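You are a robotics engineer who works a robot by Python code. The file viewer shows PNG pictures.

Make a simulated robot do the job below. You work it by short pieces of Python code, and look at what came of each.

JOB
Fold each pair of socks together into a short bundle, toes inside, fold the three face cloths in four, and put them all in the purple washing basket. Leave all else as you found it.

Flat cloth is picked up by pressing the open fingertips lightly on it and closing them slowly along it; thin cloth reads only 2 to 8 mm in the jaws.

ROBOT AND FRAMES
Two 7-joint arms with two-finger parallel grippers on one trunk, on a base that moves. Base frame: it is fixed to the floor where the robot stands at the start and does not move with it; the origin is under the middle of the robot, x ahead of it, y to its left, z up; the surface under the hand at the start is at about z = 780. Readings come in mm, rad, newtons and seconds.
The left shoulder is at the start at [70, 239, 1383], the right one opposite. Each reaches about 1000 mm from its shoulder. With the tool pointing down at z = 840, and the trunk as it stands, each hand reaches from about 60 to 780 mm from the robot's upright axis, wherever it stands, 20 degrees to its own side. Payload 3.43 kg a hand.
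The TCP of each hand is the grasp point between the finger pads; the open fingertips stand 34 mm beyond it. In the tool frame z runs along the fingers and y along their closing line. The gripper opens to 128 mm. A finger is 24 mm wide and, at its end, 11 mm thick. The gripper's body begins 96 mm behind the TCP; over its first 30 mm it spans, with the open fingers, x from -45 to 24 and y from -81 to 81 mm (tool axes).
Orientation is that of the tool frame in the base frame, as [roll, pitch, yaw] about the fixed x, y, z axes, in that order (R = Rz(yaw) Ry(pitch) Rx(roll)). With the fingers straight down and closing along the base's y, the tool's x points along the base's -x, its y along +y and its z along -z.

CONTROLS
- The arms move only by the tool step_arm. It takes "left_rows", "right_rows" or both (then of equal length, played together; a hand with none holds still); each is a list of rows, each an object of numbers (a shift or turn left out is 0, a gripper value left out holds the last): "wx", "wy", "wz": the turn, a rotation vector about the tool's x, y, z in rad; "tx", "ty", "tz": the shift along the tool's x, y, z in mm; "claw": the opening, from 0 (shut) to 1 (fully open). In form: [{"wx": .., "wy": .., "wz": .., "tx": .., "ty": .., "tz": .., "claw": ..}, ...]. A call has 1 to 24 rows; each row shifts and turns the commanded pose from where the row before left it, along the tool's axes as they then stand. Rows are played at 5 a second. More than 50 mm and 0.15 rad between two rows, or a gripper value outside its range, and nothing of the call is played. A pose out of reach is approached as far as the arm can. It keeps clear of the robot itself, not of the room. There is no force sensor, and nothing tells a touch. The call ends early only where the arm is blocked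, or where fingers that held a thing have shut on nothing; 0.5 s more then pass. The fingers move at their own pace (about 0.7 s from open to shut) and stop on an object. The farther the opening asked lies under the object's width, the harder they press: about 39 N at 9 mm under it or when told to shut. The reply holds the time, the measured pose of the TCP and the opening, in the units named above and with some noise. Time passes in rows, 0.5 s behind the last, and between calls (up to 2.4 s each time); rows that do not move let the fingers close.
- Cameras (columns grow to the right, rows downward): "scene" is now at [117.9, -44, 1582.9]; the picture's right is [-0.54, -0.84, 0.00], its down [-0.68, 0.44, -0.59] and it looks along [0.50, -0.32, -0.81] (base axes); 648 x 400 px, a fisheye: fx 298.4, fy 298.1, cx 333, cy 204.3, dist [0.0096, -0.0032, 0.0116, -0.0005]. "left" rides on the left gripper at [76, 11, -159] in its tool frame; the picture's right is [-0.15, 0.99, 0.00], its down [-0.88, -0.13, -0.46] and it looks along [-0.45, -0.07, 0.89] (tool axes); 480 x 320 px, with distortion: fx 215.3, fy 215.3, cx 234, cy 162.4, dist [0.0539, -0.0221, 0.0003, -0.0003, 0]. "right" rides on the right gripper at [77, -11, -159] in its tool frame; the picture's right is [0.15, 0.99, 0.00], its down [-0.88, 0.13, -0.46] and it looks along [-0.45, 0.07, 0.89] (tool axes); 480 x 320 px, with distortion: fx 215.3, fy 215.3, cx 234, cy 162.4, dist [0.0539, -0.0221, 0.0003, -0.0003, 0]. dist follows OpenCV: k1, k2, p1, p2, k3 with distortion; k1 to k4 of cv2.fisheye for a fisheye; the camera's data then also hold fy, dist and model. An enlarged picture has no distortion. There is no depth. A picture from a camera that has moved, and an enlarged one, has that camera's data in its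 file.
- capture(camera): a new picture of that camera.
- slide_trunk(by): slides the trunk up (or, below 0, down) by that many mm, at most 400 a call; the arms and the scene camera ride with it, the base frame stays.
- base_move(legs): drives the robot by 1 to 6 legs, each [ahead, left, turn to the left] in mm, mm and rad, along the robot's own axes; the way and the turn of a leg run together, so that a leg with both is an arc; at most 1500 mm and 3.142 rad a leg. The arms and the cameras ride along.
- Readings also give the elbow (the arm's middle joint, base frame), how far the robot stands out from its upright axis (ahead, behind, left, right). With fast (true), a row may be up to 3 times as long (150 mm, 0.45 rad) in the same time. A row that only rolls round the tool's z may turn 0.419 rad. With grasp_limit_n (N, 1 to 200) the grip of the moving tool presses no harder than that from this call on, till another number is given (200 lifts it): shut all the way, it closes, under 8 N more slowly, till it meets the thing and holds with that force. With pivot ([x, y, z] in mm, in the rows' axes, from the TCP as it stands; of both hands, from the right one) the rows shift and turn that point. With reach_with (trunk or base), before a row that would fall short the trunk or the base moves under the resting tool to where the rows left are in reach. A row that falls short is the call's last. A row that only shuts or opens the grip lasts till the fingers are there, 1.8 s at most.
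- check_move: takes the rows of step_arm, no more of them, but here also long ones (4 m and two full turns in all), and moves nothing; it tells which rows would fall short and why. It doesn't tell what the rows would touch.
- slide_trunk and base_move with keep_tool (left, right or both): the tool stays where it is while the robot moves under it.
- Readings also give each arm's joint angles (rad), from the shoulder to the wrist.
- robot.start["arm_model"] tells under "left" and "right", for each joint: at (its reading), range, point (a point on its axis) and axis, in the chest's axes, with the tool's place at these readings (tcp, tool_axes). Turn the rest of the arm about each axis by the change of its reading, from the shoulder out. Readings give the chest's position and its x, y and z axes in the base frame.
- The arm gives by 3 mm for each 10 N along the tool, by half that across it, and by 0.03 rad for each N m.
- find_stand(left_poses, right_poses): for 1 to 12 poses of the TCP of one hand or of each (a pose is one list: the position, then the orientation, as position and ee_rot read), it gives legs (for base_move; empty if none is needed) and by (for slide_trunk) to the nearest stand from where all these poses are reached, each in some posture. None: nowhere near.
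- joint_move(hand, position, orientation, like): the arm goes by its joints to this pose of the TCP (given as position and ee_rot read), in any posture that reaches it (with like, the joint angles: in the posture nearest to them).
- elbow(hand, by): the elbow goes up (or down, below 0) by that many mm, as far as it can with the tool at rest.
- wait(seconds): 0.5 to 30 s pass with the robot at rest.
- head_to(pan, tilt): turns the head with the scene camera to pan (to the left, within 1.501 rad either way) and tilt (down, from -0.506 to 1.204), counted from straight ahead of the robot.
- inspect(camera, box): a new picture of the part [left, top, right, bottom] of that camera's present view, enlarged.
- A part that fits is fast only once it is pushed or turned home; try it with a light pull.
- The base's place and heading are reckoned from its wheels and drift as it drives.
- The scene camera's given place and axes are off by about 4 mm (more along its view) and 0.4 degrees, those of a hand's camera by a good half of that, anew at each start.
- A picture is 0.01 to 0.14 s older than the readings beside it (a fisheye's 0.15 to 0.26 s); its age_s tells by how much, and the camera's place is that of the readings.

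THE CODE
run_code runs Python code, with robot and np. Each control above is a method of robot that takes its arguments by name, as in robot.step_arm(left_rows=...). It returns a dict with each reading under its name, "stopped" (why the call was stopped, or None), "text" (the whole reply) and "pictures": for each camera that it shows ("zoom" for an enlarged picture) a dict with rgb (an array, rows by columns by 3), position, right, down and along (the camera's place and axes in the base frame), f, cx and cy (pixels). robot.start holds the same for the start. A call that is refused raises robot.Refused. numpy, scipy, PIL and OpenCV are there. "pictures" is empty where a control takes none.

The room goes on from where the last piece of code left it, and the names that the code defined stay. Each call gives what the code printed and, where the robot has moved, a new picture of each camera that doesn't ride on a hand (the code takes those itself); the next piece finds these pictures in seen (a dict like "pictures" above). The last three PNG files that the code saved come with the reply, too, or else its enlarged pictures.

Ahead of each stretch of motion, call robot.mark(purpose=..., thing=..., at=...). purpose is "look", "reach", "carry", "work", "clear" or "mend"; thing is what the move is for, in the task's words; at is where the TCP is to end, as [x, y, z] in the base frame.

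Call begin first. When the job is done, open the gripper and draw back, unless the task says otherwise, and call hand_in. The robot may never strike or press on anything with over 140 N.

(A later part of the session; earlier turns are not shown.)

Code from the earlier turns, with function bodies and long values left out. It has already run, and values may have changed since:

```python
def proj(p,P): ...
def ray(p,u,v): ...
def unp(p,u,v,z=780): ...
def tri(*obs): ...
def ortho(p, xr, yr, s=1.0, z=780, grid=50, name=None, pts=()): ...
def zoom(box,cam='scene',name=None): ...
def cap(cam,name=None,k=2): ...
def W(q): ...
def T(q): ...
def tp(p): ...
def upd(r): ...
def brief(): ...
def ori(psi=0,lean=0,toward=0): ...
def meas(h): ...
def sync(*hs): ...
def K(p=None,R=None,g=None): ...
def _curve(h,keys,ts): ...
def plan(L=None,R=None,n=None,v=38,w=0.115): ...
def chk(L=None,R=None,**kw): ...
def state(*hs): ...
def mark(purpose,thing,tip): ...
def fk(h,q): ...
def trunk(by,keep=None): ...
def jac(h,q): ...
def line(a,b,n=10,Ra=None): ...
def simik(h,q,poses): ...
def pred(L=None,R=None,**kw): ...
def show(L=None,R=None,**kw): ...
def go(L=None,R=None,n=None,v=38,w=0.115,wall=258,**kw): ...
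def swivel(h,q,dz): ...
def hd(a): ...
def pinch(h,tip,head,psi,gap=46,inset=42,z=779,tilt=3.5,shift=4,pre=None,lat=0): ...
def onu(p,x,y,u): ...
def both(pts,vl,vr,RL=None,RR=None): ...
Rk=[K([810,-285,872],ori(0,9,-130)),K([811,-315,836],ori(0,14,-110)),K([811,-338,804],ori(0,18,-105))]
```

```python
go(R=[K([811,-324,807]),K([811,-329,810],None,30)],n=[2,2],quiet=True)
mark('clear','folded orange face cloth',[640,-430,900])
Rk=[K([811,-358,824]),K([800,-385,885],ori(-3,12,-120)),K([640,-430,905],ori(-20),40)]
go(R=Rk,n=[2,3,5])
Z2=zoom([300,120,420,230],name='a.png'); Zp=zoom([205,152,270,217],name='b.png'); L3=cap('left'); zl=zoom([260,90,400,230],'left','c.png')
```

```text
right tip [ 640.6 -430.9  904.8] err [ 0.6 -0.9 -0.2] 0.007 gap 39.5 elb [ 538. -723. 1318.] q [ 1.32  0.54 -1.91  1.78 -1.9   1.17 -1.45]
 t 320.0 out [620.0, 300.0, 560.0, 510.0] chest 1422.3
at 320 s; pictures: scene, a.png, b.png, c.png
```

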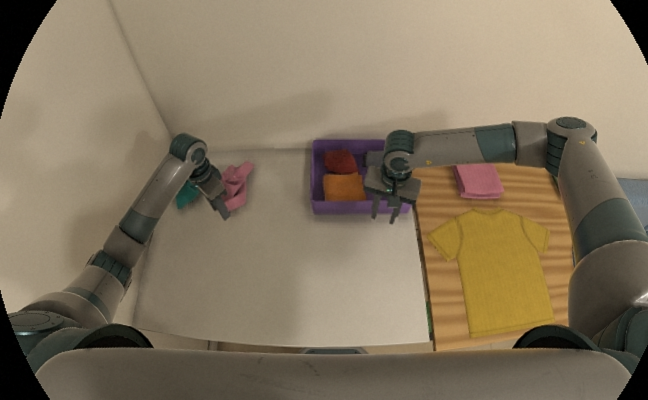

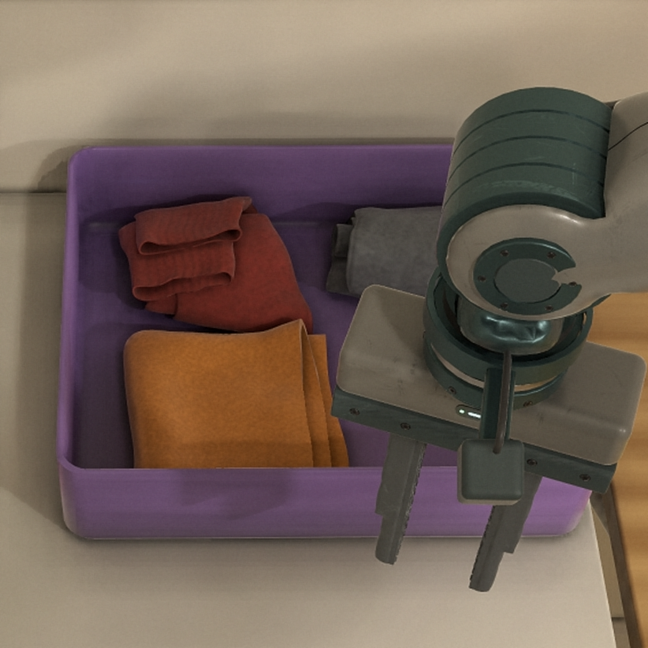

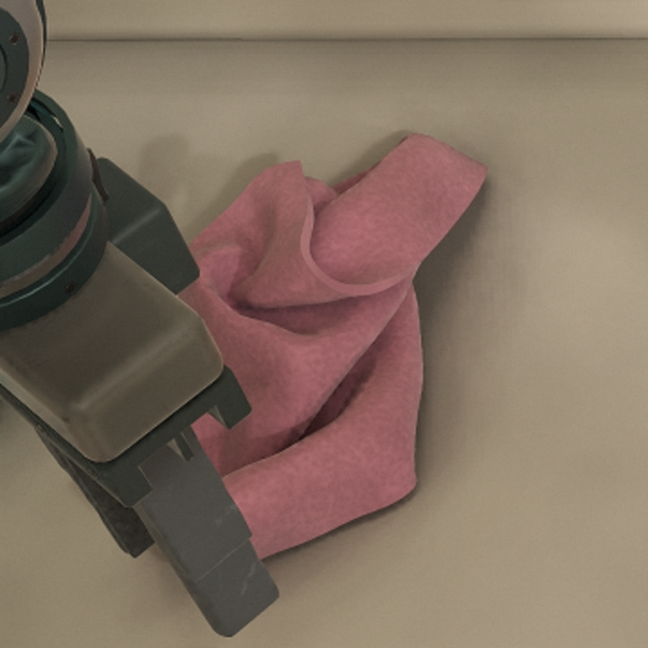

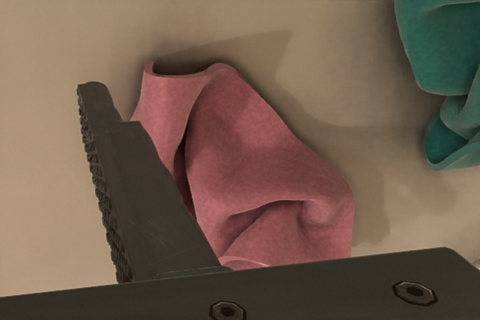

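```python
Zp=zoom([205,152,270,217])
mark('reach','pink face cloth',[740,80,790])
Lk=[K([735,78,862],ori(-65),50)]
if show(L=Lk):
    go(L=Lk); L3=cap('left','l.png'); zl=zoom([190,60,400,220],'left','c.png'); ortho(tp(L3),(680,980),(-40,200),3,z=783,name='b.png',grid=20)
```

```text
left elbow v 179.0 187.0 zmin 1123.0 end [ 410.  179. 1146.] q end [ 0.64  0.61 -0.67  1.34  0.82 -1.6  -0.76] |q|max [0.64 0.62 0.67 1.62 0.82 1.74 0.76]
rows 4 every row is in reach
left tip [734.4  77.5 864. ] err [-0.6 -0.5  2. ] 0.008 gap 50.8 elb [ 408.  177. 1149.] q [ 0.65  0.61 -0.67  1.34  0.82 -1.6  -0.77]
 t 321.4 out [700.0, 300.0, 560.0, 510.0] chest 1422.3
at 321 s; pictures: scene, l.png, c.png, b.png
```

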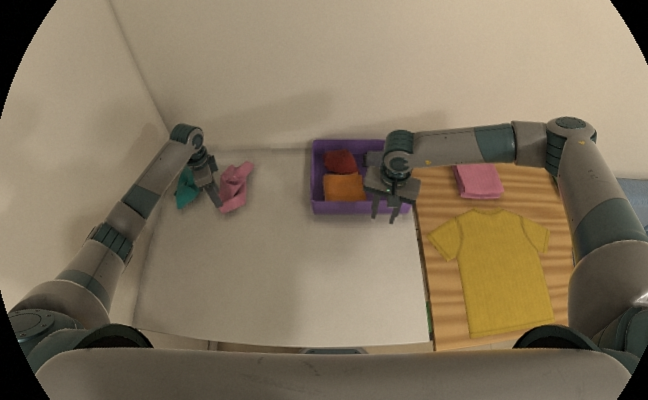

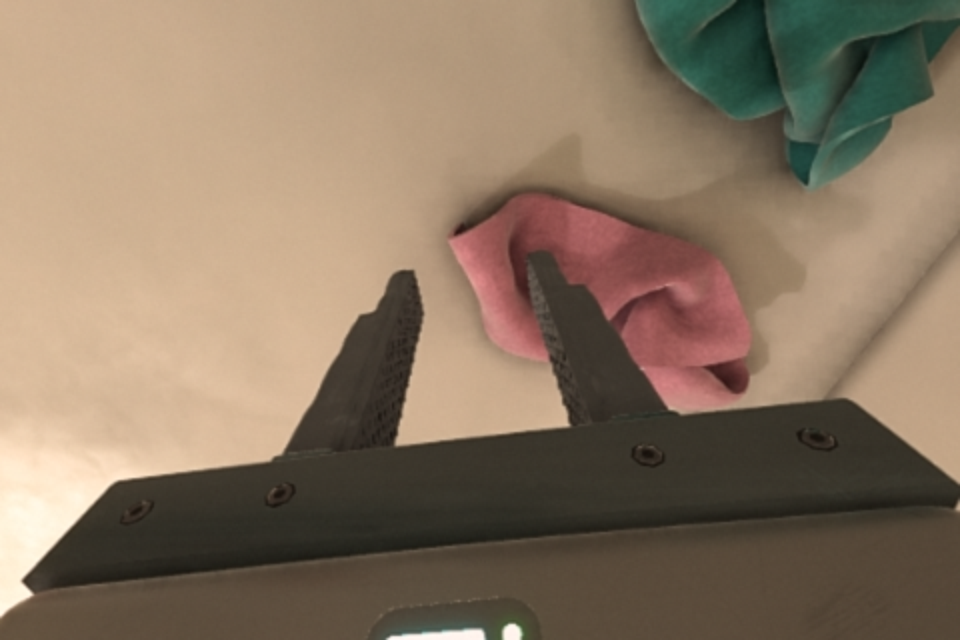

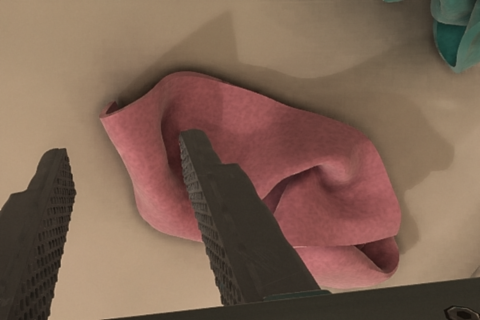

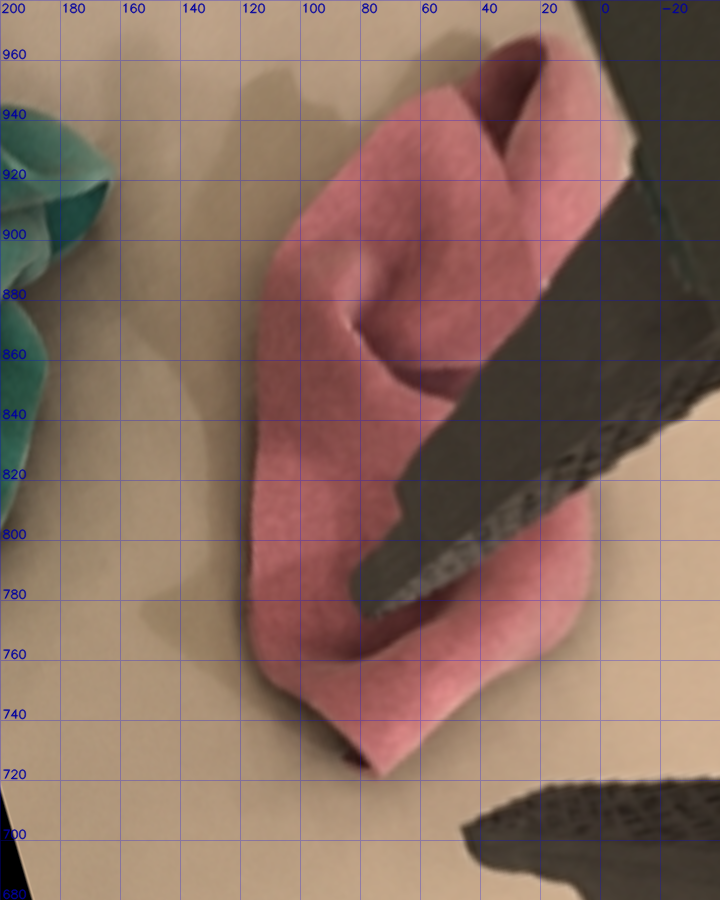

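```python
sync('left')
go(L=[K([741,76,825],ori(-60),52),K([741,76,795])],n=[2,2],quiet=True)
L3=cap('left','l.png')
mark('work','pink face cloth',[741,76,795])
go(L=[K(None,None,0),K()],n=[4,1])
L4=cap('left','l2.png')
```

```text
left tip [741.4  76.1 794.5] err [ 0.4  0.1 -0.5] 0.01 gap 7.8 elb [ 410.  150. 1129.] q [ 0.62  0.54 -0.68  1.15  0.76 -1.44 -0.75]
 t 329.6 out [710.0, 300.0, 520.0, 510.0] chest 1422.3
at 330 s; pictures: scene, l.png, l2.png
```

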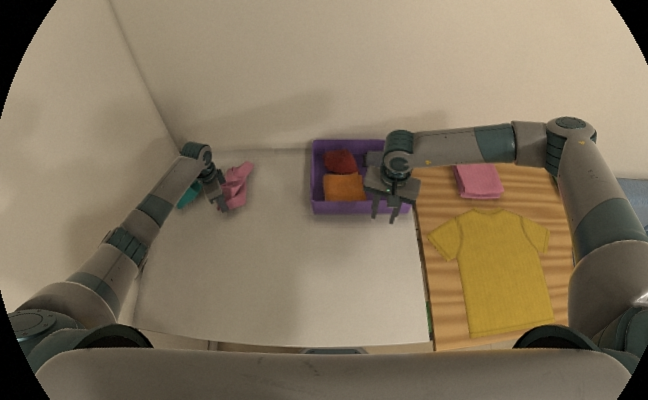

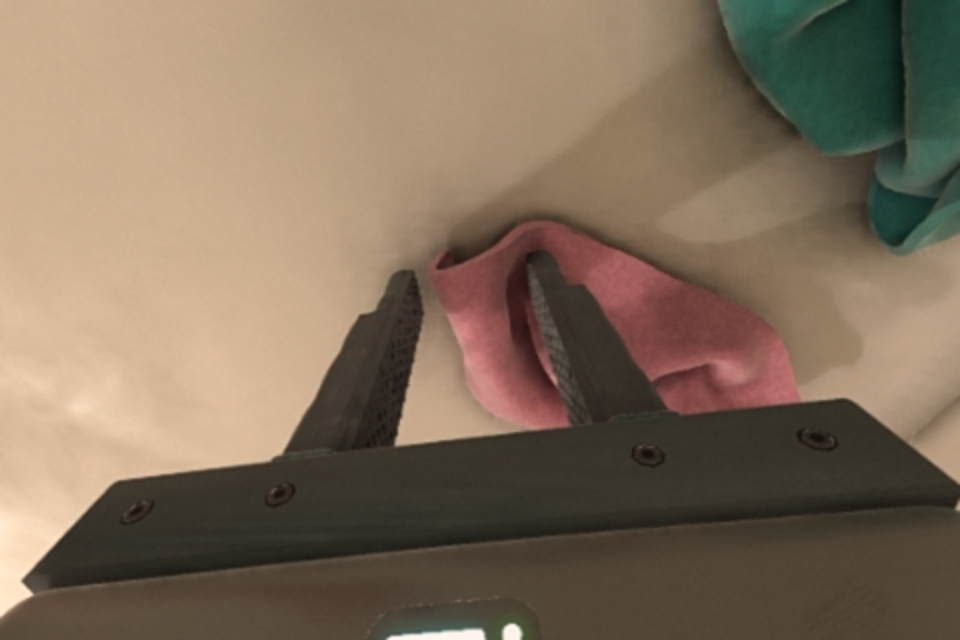

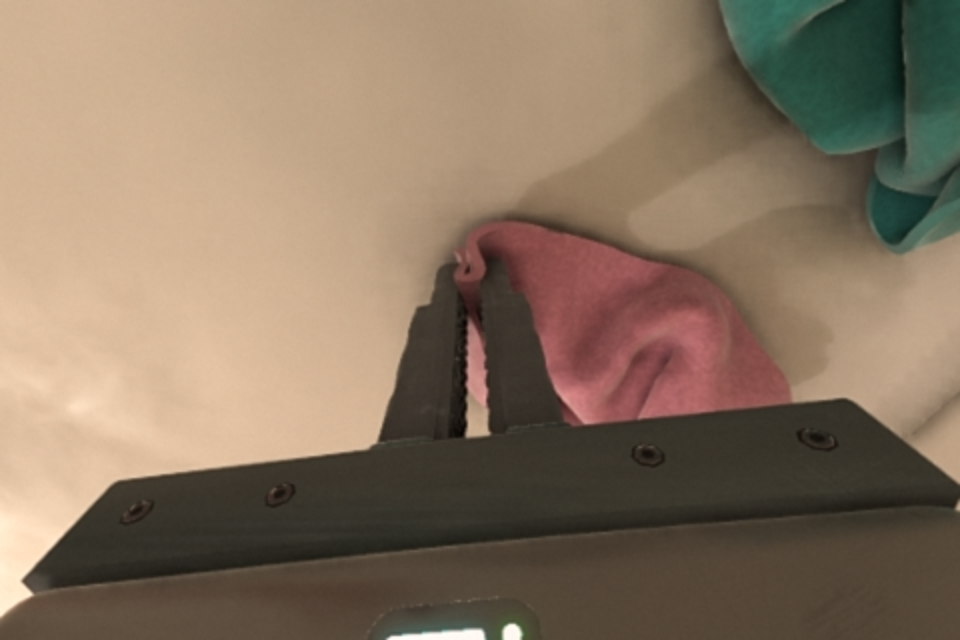

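```python
mark('work','pink face cloth',[590,-220,1150])
Lk=[K([715,25,900],ori(-55)),K([655,-110,1055],ori(-35)),K([590,-220,1150],ori(-15))]
if show(L=Lk):
    go(L=Lk)
    Z2=zoom([250,140,400,290],name='a.png'); L3=cap('left','l.png'); R3=cap('right','r.png')
```

```text
left elbow v 107.0 191.0 zmin 1129.0 end [ 563.  107. 1338.] q end [ 1.34  0.44 -1.29  2.08  1.47 -1.83  1.34] |q|max [1.34 0.66 1.29 2.08 1.47 1.83 1.34]
rows 15 every row is in reach
left tip [ 590.5 -221.4 1148.8] err [ 0.5 -1.4 -1.2] 0.009 gap 6.3 elb [ 564.  112. 1376.] q [ 1.43  0.47 -1.42  2.09  1.5  -1.72  1.35]
 t 333.9 out [590.0, 300.0, 470.0, 510.0] chest 1425.4
at 336 s; pictures: scene, a.png, l.png, r.png
```

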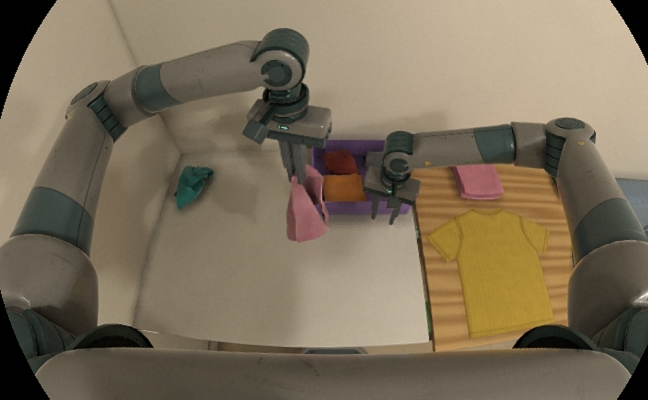

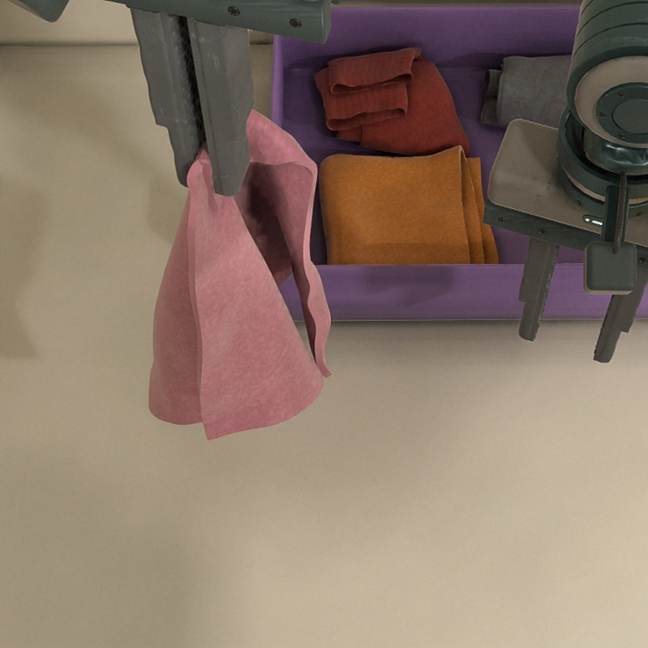

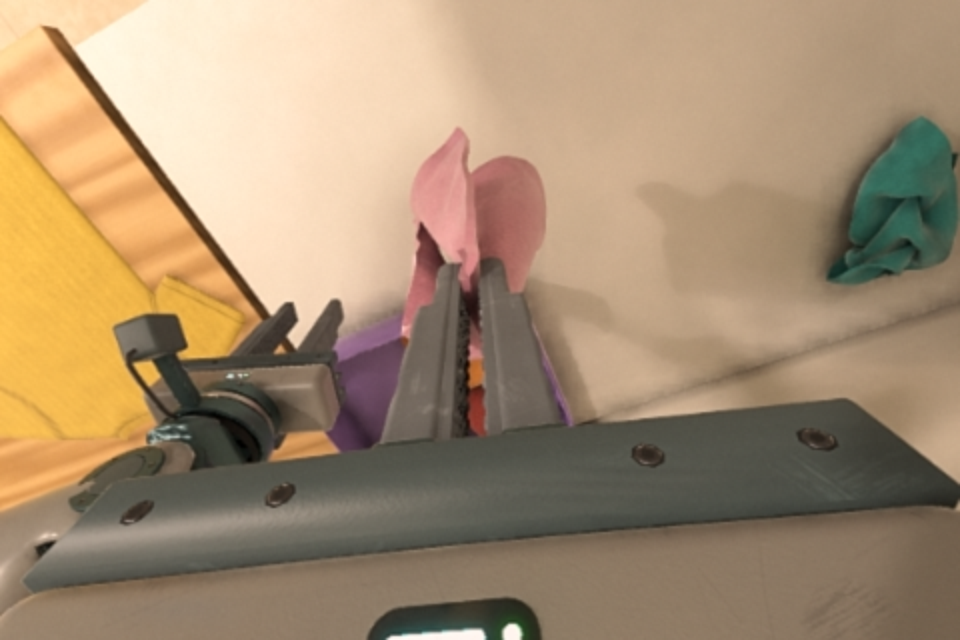

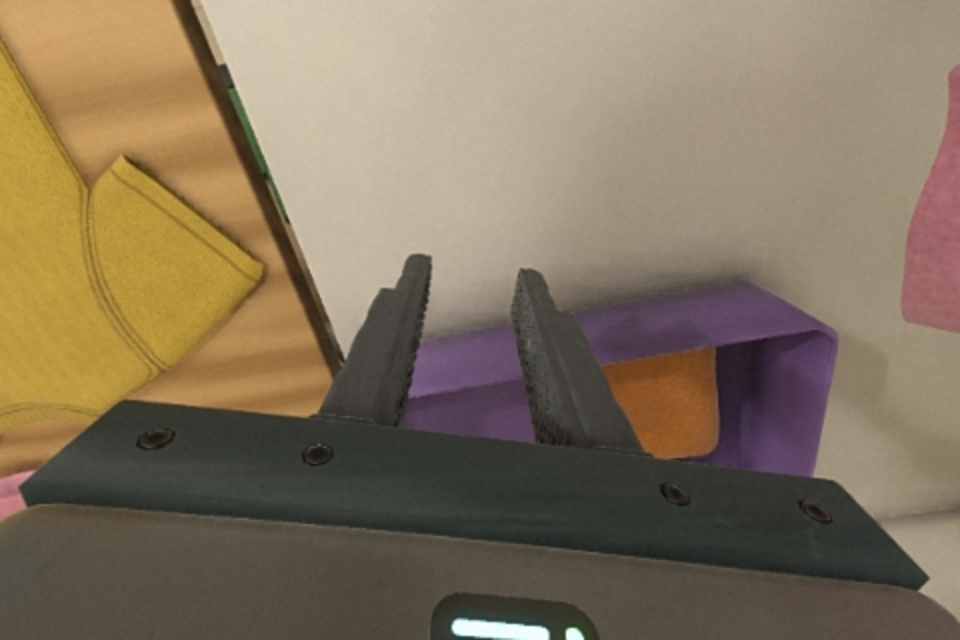

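```python
print('B',tri((tp(Z2),207,438),(tp(L3),459/2,127/2)))
print('D',tri((tp(Z2),330,376),(tp(L3),419/2,224/2),(tp(R3),951/2,66/2)))
zl=zoom([180,50,300,170],'left','c.png'); ortho(tp(zl),(480,700),(-330,-110),3,z=900,name='b.png',grid=20);
```

```text
B (array([ 533.87119561, -202.58581963,  963.33836885]), [1.0, 1.0])
D (array([ 588.09766781, -271.11252033,  944.31967505]), [3.6, 5.9, 3.2])
at 339 s; pictures: c.png, b.png
```

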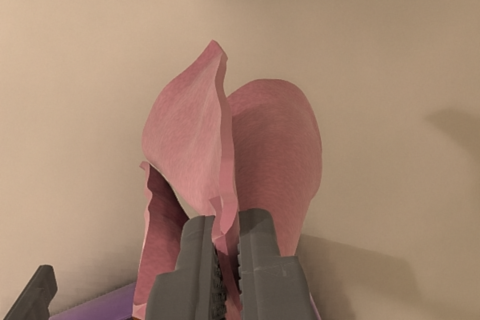

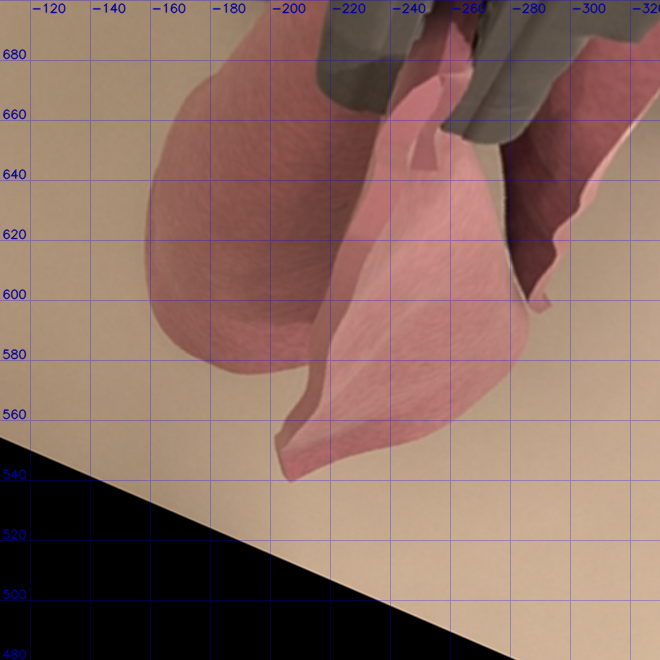

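```python
mark('reach','pink face cloth',[630,-245,980])
Lk=[K([585,-215,1150],ori(-110)),K([580,-210,1150],ori(-220))]
Rk=[K([625,-440,950],ori(-62,32,-90),44),K([620,-345,985],ori(-90,68,-90))]
if show(L=Lk,R=Rk,w=0.14):
    go(L=Lk,R=Rk,w=0.14); upd(robot.wait(seconds=0.6))
    Z2=zoom([250,140,400,290],name='a.png'); L3=cap('left','l.png'); R3=cap('right','r.png')
```

```text
left elbow v 114.0 126.0 zmin 1376.0 end [ 562.  126. 1392.] q end [ 1.48  0.5  -1.47  2.13  1.53 -1.66 -2.22] |q|max [1.48 0.5  1.47 2.13 1.53 1.72 2.22]
right elbow v -847.0 -727.0 zmin 1208.0 end [ 396. -821. 1208.] q end [ 0.78  0.83 -1.35  1.68 -0.8   0.65 -1.58] |q|max [1.31 0.91 1.9  1.86 1.89 1.15 1.58]
rows 30 every row is in reach
left tip [ 580.3 -211.5 1148.4] err [ 0.3 -1.5 -1.6] 0.012 gap 6.3 elb [ 560.  126. 1395.] q [ 1.49  0.5  -1.48  2.13  1.53 -1.65 -2.2 ]
right tip [ 619.9 -346.   984.8] err [-0.1 -1.  -0.2] 0.011 gap 42.4 elb [ 396. -824. 1206.] q [ 0.79  0.83 -1.36  1.68 -0.8   0.65 -1.57]
 t 348.9 out [590.0, 300.0, 480.0, 610.0] chest 1422.3
at 351 s; pictures: scene, a.png, l.png, r.png
```

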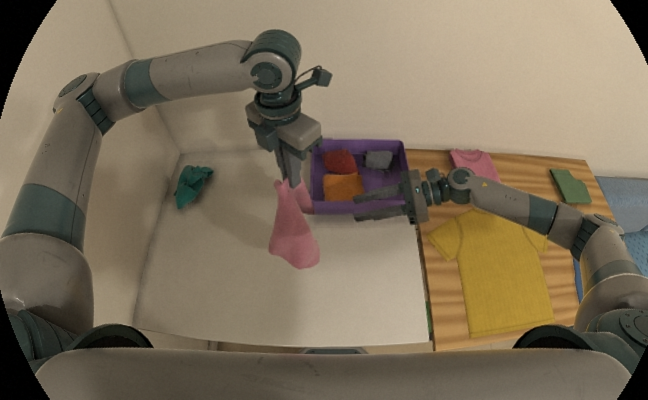

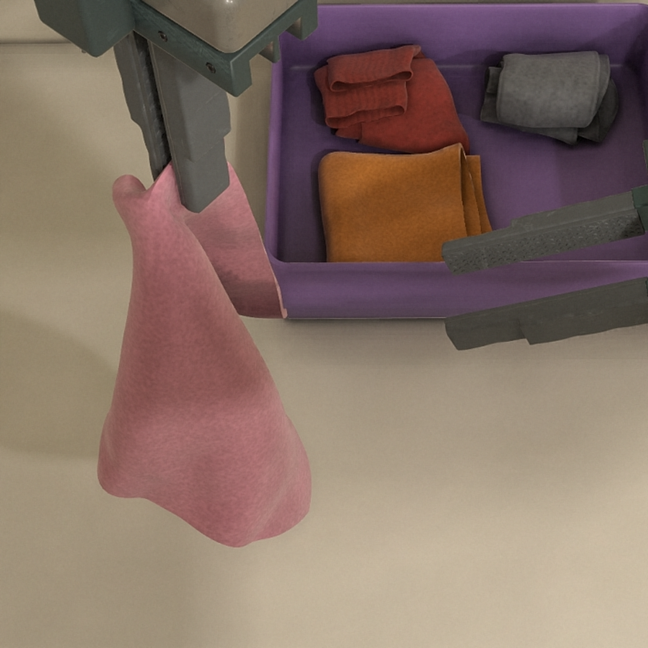

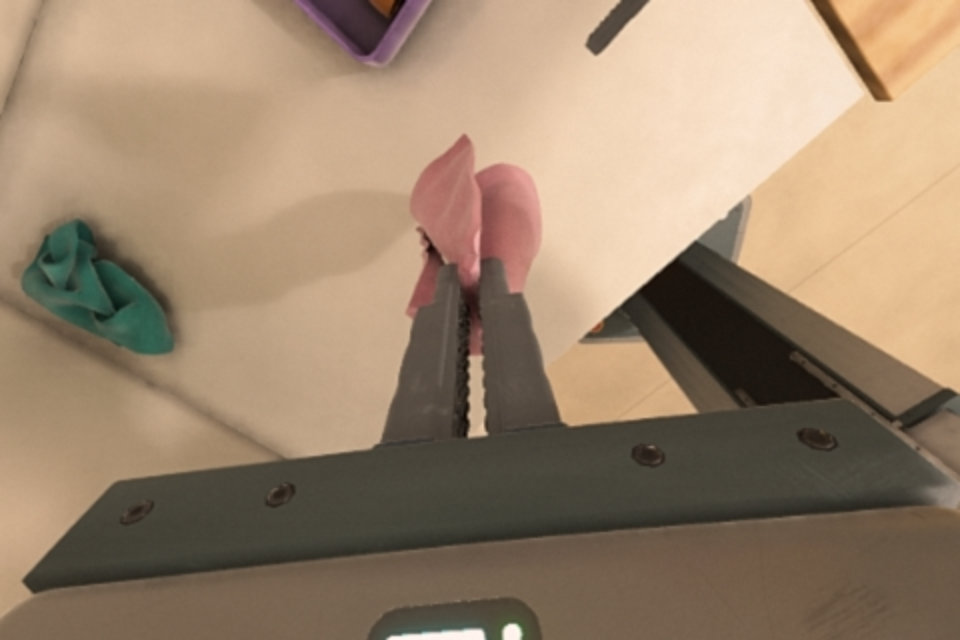

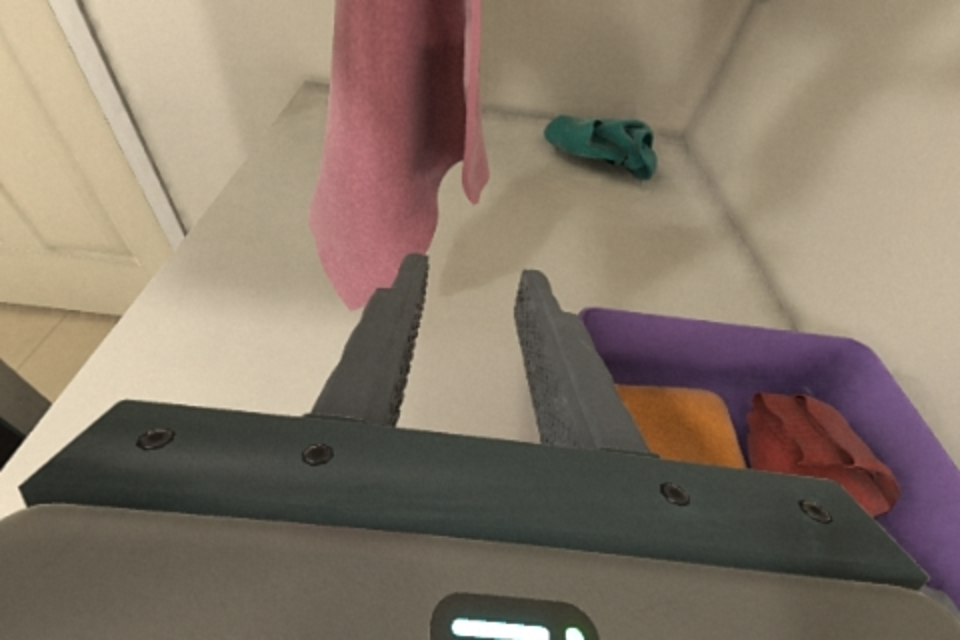

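```python
print('B',tri((tp(Z2),286,318),(tp(L3),465/2,134/2),(tp(R3),474/2,205/2)))
print('B',tri((tp(Z2),286,318),(tp(R3),474/2,205/2)))
print('C',tri((tp(Z2),237,546),(tp(R3),355/2,311/2)))
zr=zoom([190,0,310,120],'right','c.png')
for q in [(286,318),(278,290),(265,250),(245,315)]:
    print(q,onu(Z2,*q,615),onu(Z2,*q,625))
```

```text
B (array([ 618.92333003, -247.52934466,  962.56340957]), [5.1, 3.6, 4.0])
B (array([ 618.47308338, -244.61955919,  961.4505629 ]), [4.0, 4.0])
C (array([ 524.07215015, -207.59396985,  801.54830187]), [1.6, 1.6])
(286, 318) [ 615.  -245.8  959.9] [ 625.  -244.6  942.9]
(278, 290) [ 615.  -242.7  992.9] [ 625.  -241.4  976.8]
(265, 250) [ 615.  -237.8 1036. ] [ 625.  -236.4 1021.1]
(245, 315) [ 615.  -220.6  963.5] [ 625.  -218.7  946.7]
at 351 s; pictures: c.png
```

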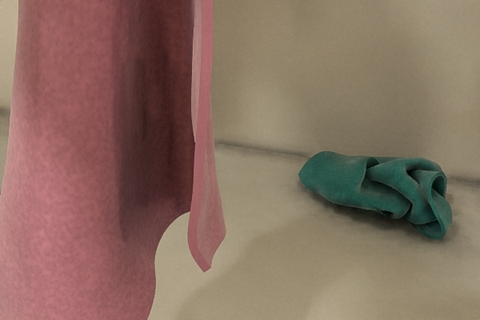

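```python
sync('right')
mark('reach','pink face cloth',[621,-221,976])
go(R=[K([621,-270,993],None,36),K([621,-221,976])],n=[3,3],quiet=True)
R3=cap('right','r.png')
go(R=[K(None,None,0),K()],n=[3,1])
R4=cap('right','r2.png'); Z2=zoom([270,170,370,270],name='a.png')
```

```text
right tip [ 620.7 -220.4  976.1] err [-0.3  0.6  0.1] 0.004 gap 2.9 elb [ 452. -747. 1183.] q [ 0.86  0.6  -1.49  1.66 -0.96  0.45 -1.38]
 t 355.7 out [590.0, 300.0, 480.0, 530.0] chest 1422.3
at 356 s; pictures: scene, r.png, r2.png, a.png
```

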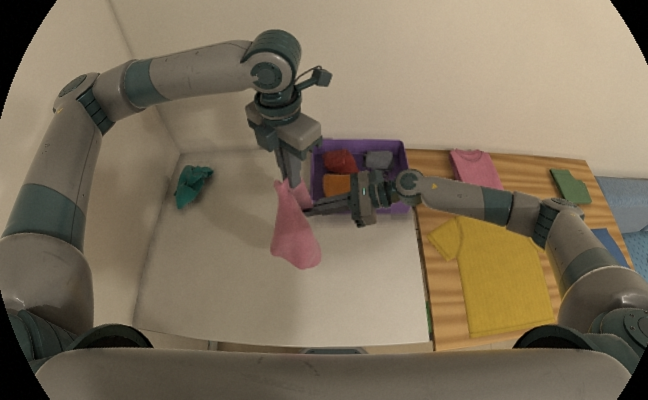

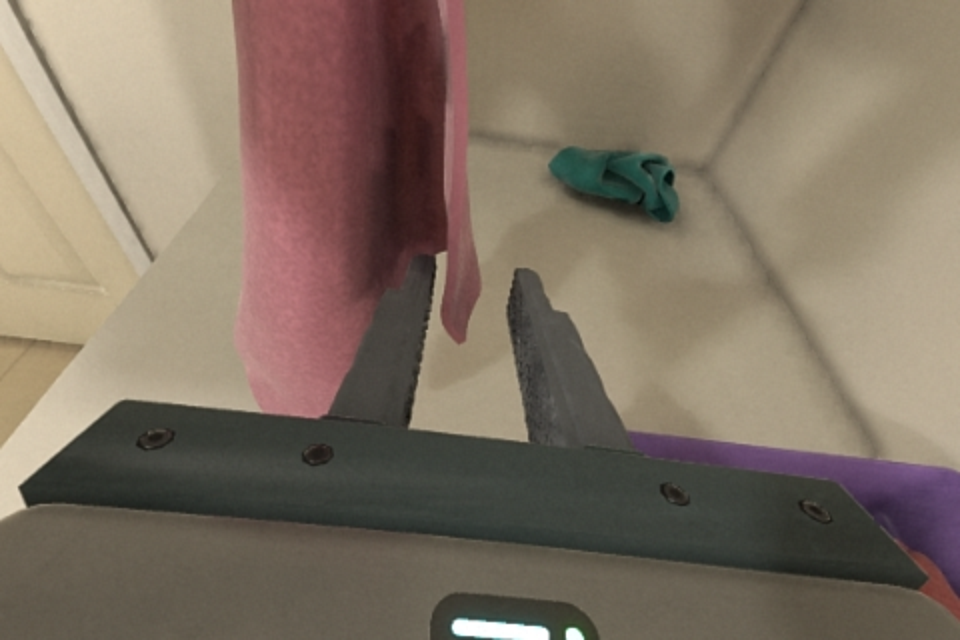

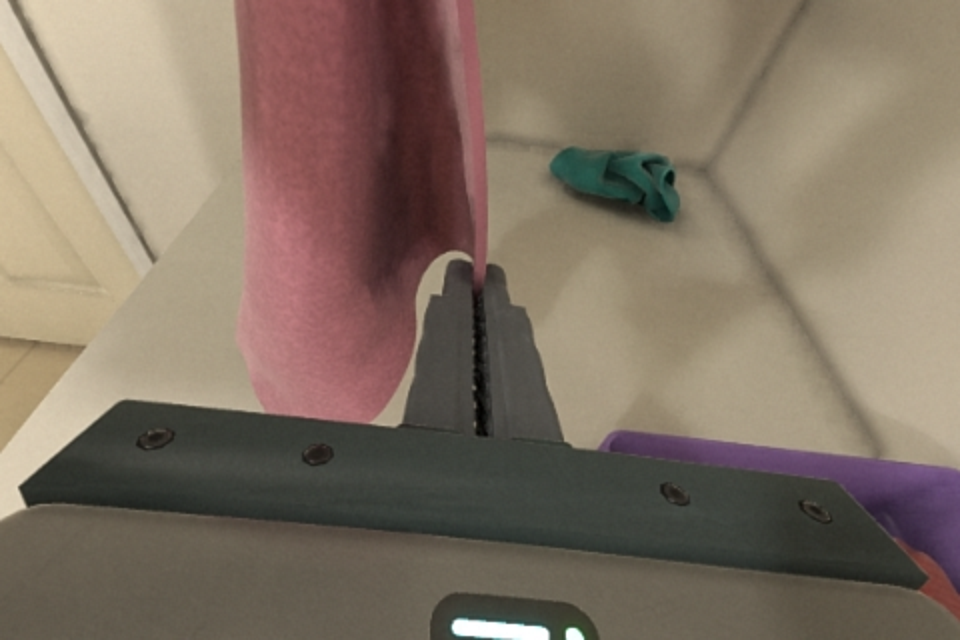

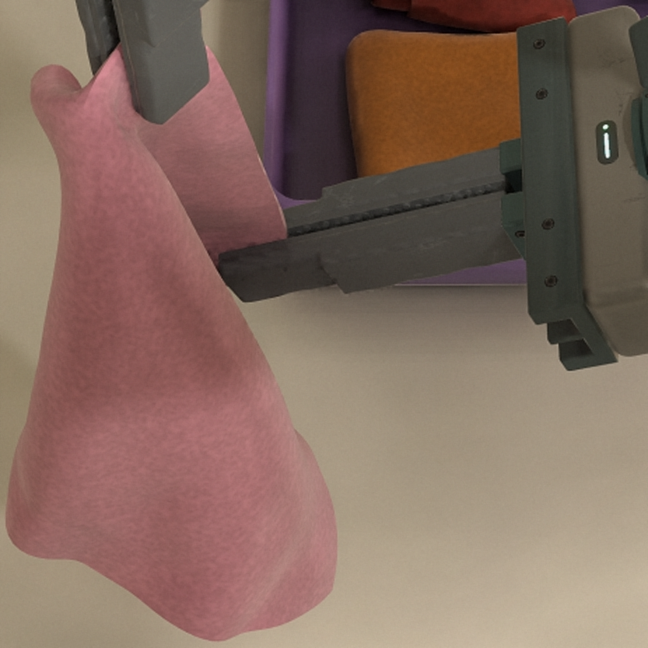

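```python
mark('work','pink face cloth',[600,-390,1160])
Lk=[K([585,-205,1125],ori(-215,6,90)),K([590,-230,1075],ori(-205,16,90)),K([595,-290,1030],ori(-190,28,90))]
Rk=[K([615,-310,1010],ori(-90,50,-90)),K([605,-385,1095],ori(-90,24,-90)),K([600,-390,1160],ori(-90,0,-90))]
if show(L=Lk,R=Rk,n=[4,4,4]):
    go(L=Lk,R=Rk,n=[4,4,4])
    Z2=zoom([270,140,420,290],name='a.png'); L3=cap('left','l.png'); R3=cap('right','r.png')
```

```text
left elbow v 132.0 176.0 zmin 1258.0 end [ 506.  164. 1258.] q end [ 1.1   0.59 -1.41  2.04  1.26 -1.17 -1.93] |q|max [1.48 0.63 1.48 2.14 1.53 1.64 2.21]
right elbow v -804.0 -687.0 zmin 1209.0 end [ 536. -687. 1582.] q end [ 2.02  0.45 -2.11  2.09 -1.35  1.09 -0.1 ] |q|max [2.02 0.77 2.12 2.12 1.5  1.09 1.29]
rows 12 every row is in reach
left tip [ 596.4 -293.1 1031.6] err [ 1.4 -3.1  1.6] 0.019 gap 6.7 elb [ 502.  165. 1256.] q [ 1.09  0.6  -1.4   2.05  1.25 -1.15 -1.93]
right tip [ 598.1 -388.9 1157.7] err [-1.9  1.1 -2.3] 0.007 gap 2.9 elb [ 533. -672. 1602.] q [ 2.08  0.4  -2.19  2.09 -1.33  1.02 -0.09]
 t 359.2 out [590.0, 300.0, 530.0, 460.0] chest 1422.7
at 362 s; pictures: scene, a.png, l.png, r.png
```

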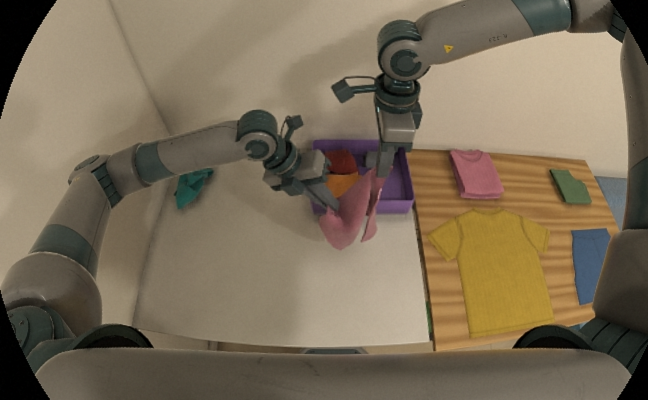

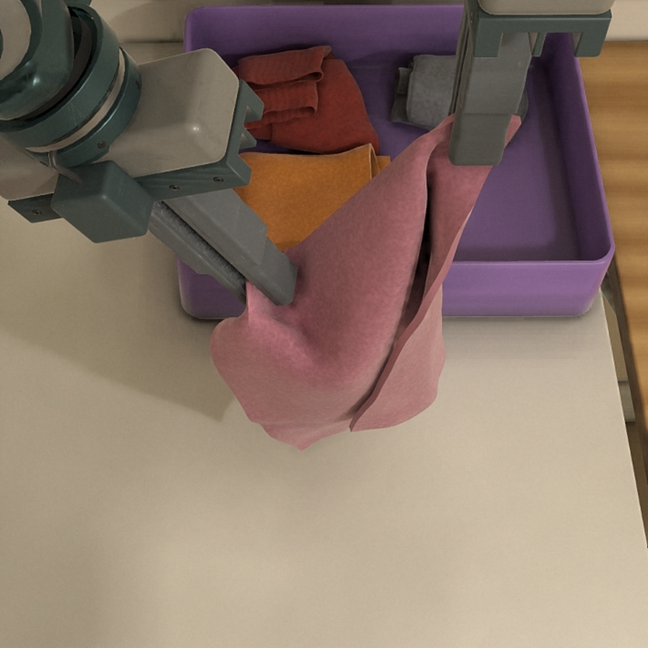

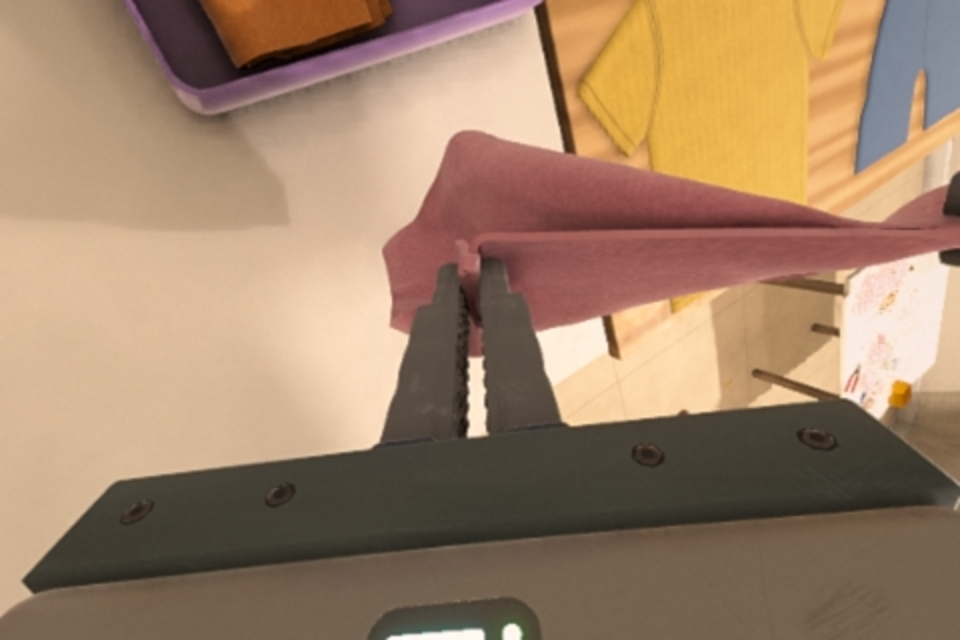

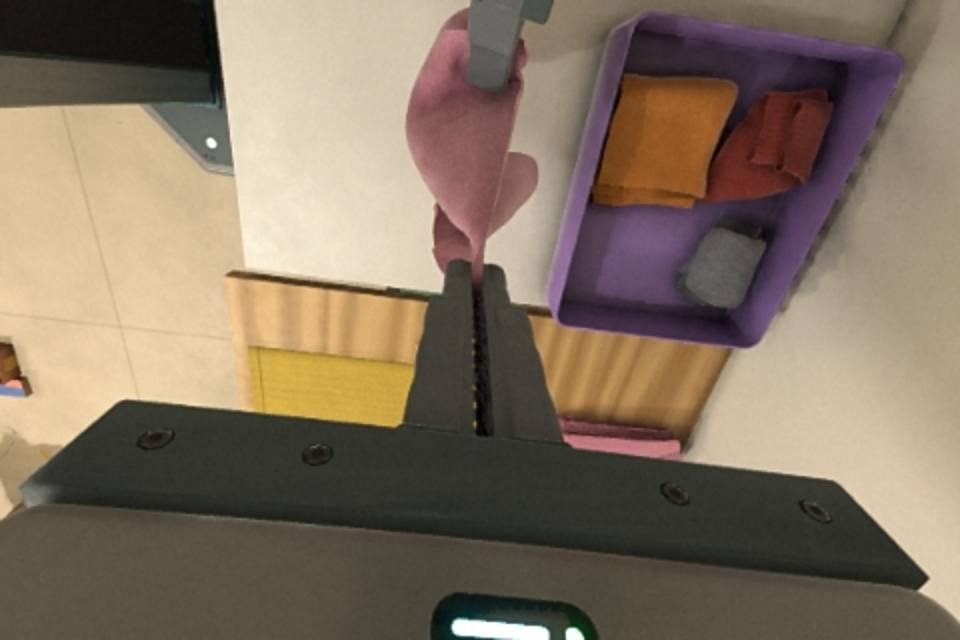

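```python
mark('reach','pink face cloth',[600,-260,930])
Lk=[K([595,-297,1034],None,40),K([595,-255,1045],ori(-175,36,90)),K([598,-235,985],ori(-130,52,90)),K([600,-245,935],ori(-90,66,90))]
if show(L=Lk,w=0.14,n=[3,2,3,3]):
    go(L=Lk,w=0.14,n=[3,2,3,3])
    Z2=zoom([270,140,420,290],name='a.png'); L3=cap('left','l.png'); R3=cap('right','r.png')
```

```text
left elbow v 157.0 246.0 zmin 1149.0 end [ 362.  222. 1149.] q end [ 0.57  0.75 -1.13  1.66  2.06 -0.72 -1.46] |q|max [1.11 0.83 1.41 2.08 2.06 1.18 1.92]
rows 20 every row is in reach
left tip [ 601.5 -245.1  933.2] err [ 1.5 -0.1 -1.8] 0.007 gap 39.7 elb [ 359.  219. 1148.] q [ 0.56  0.75 -1.12  1.65  2.06 -0.72 -1.48]
 t 368.0 out [570.0, 300.0, 600.0, 460.0] chest 1422.7
at 370 s; pictures: scene, a.png, l.png, r.png
```

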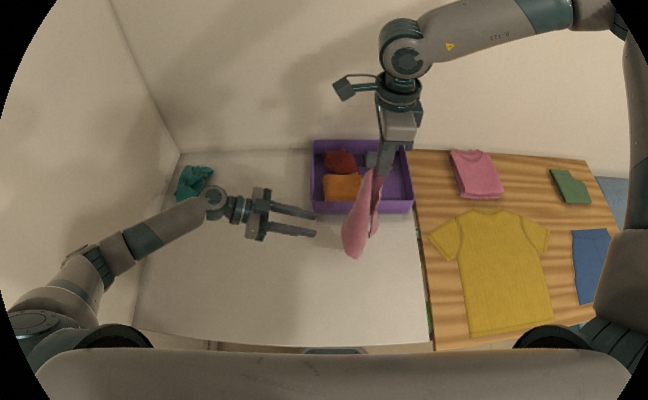

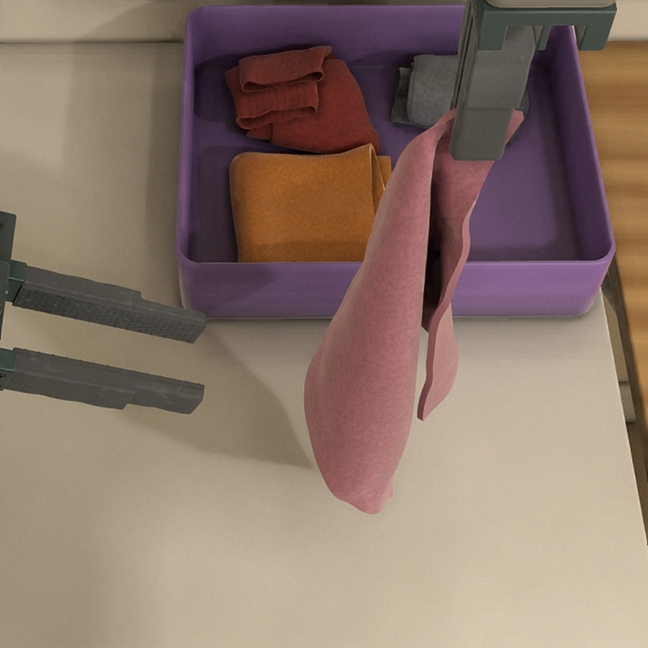

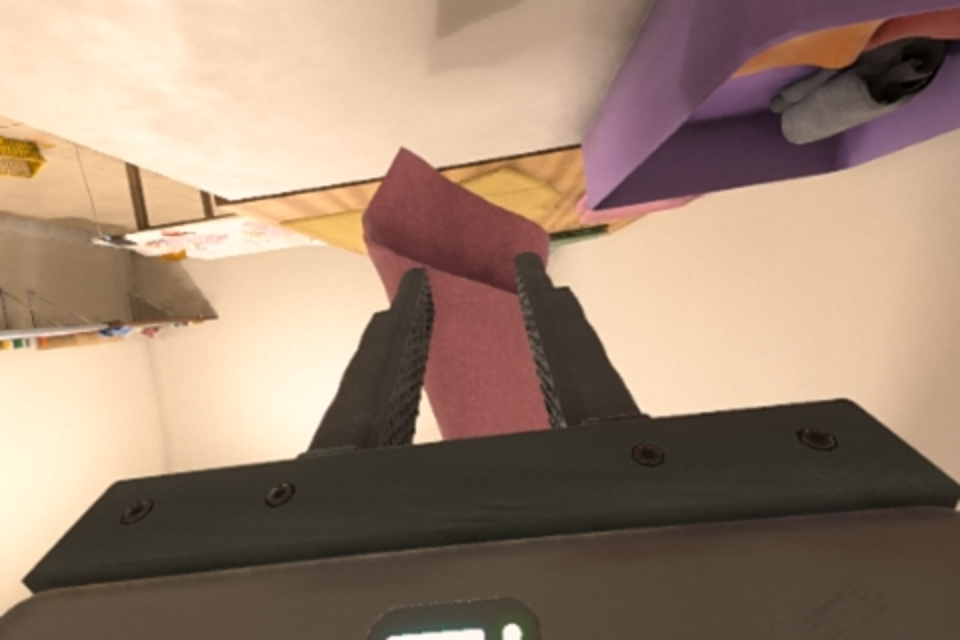

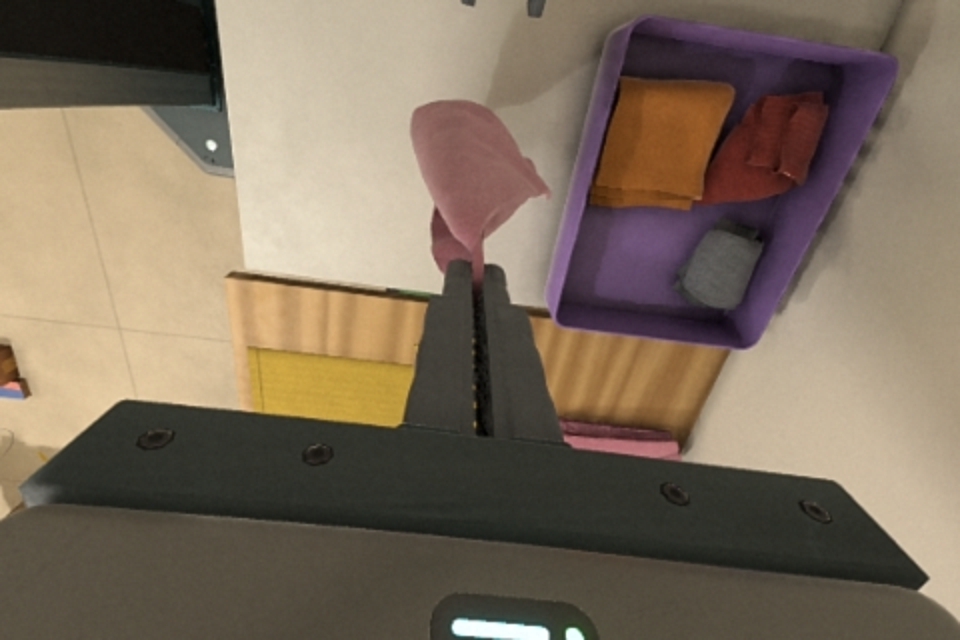

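```python
print('A?',tri((tp(Z2),428,332),(tp(R3),551/2,195/2)))
print('C',onu(Z2,422,420,560))
zr=zoom([190,30,310,150],'right','c.png'); ortho(tp(zr),(500,740),(-480,-240),3,z=920,name='b.png',grid=20);
print(unp(tp(R3),551/2,195/2,920))
```

```text
A? (array([ 712.1879428 , -409.50222645,  771.72732951]), [7.1, 7.1])
C [ 560.  -385.1  927.9]
[ 679.95129291 -379.09065749  920.        ]
at 370 s; pictures: c.png, b.png
```

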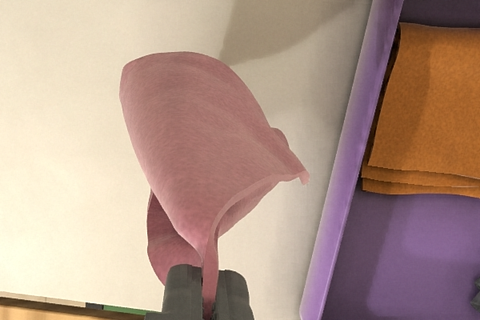

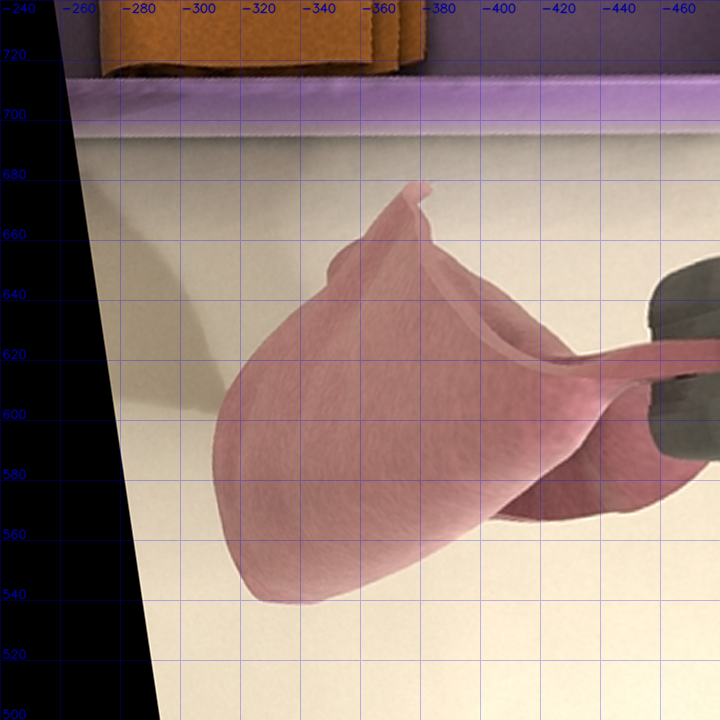

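```python
state()
p=cap('scene','s.png')
```

```text
left tip [ 601.5 -245.1  933.2] err [ 1.5 -0.1 -1.8] 0.007 gap 39.7 elb [ 359.  219. 1148.] q [ 0.56  0.75 -1.12  1.65  2.06 -0.72 -1.48]
right tip [ 598.8 -388.4 1160.3] err [-1.2  1.6  0.3] 0.004 gap 2.9 elb [ 531. -672. 1606.] q [ 2.09  0.4  -2.2   2.09 -1.32  1.   -0.1 ]
 t 368.0 out [570.0, 300.0, 600.0, 460.0] chest 1422.7
at 370 s; pictures: s.png
```

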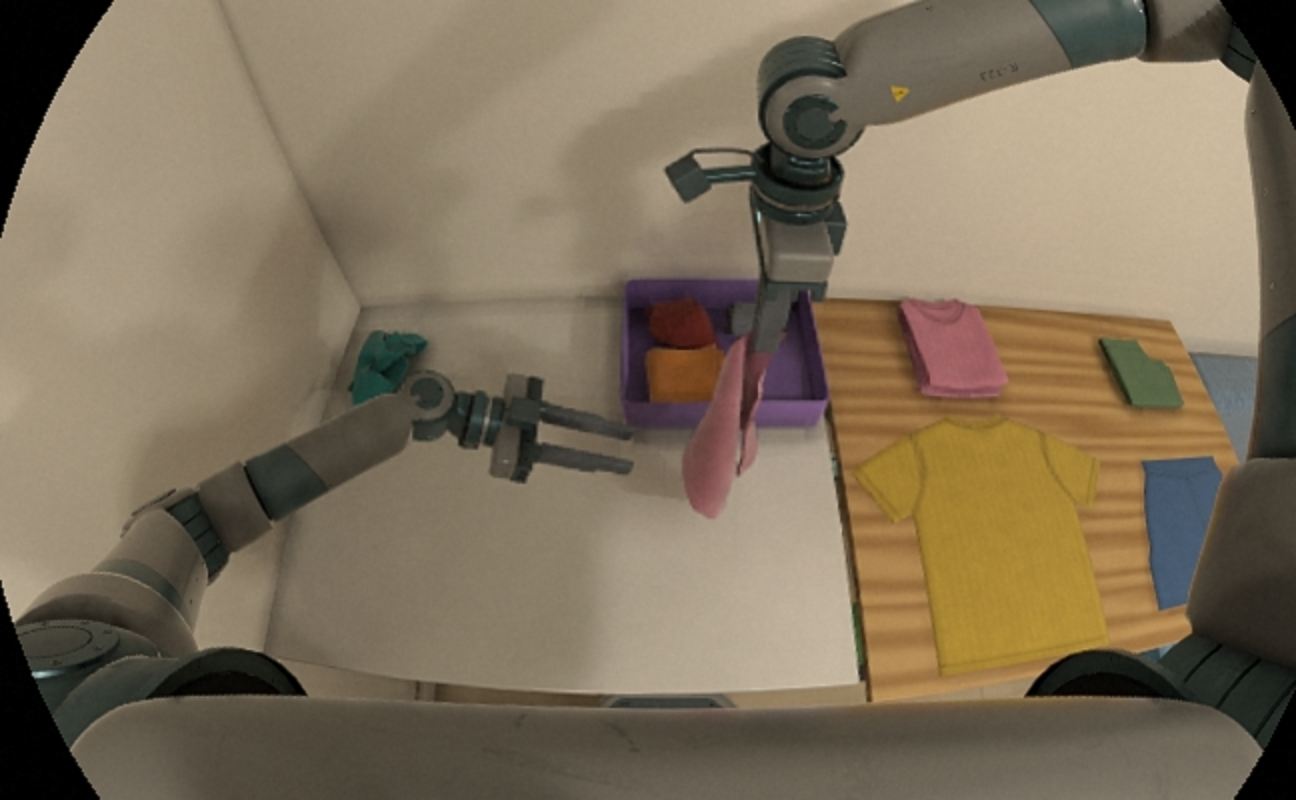

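```python
pz=zoom([310,150,430,270],'scene','z.png')
pl=cap('left','l.png'); pr=cap('right','r.png')
```

```text
at 370 s; pictures: z.png, l.png, r.png
```

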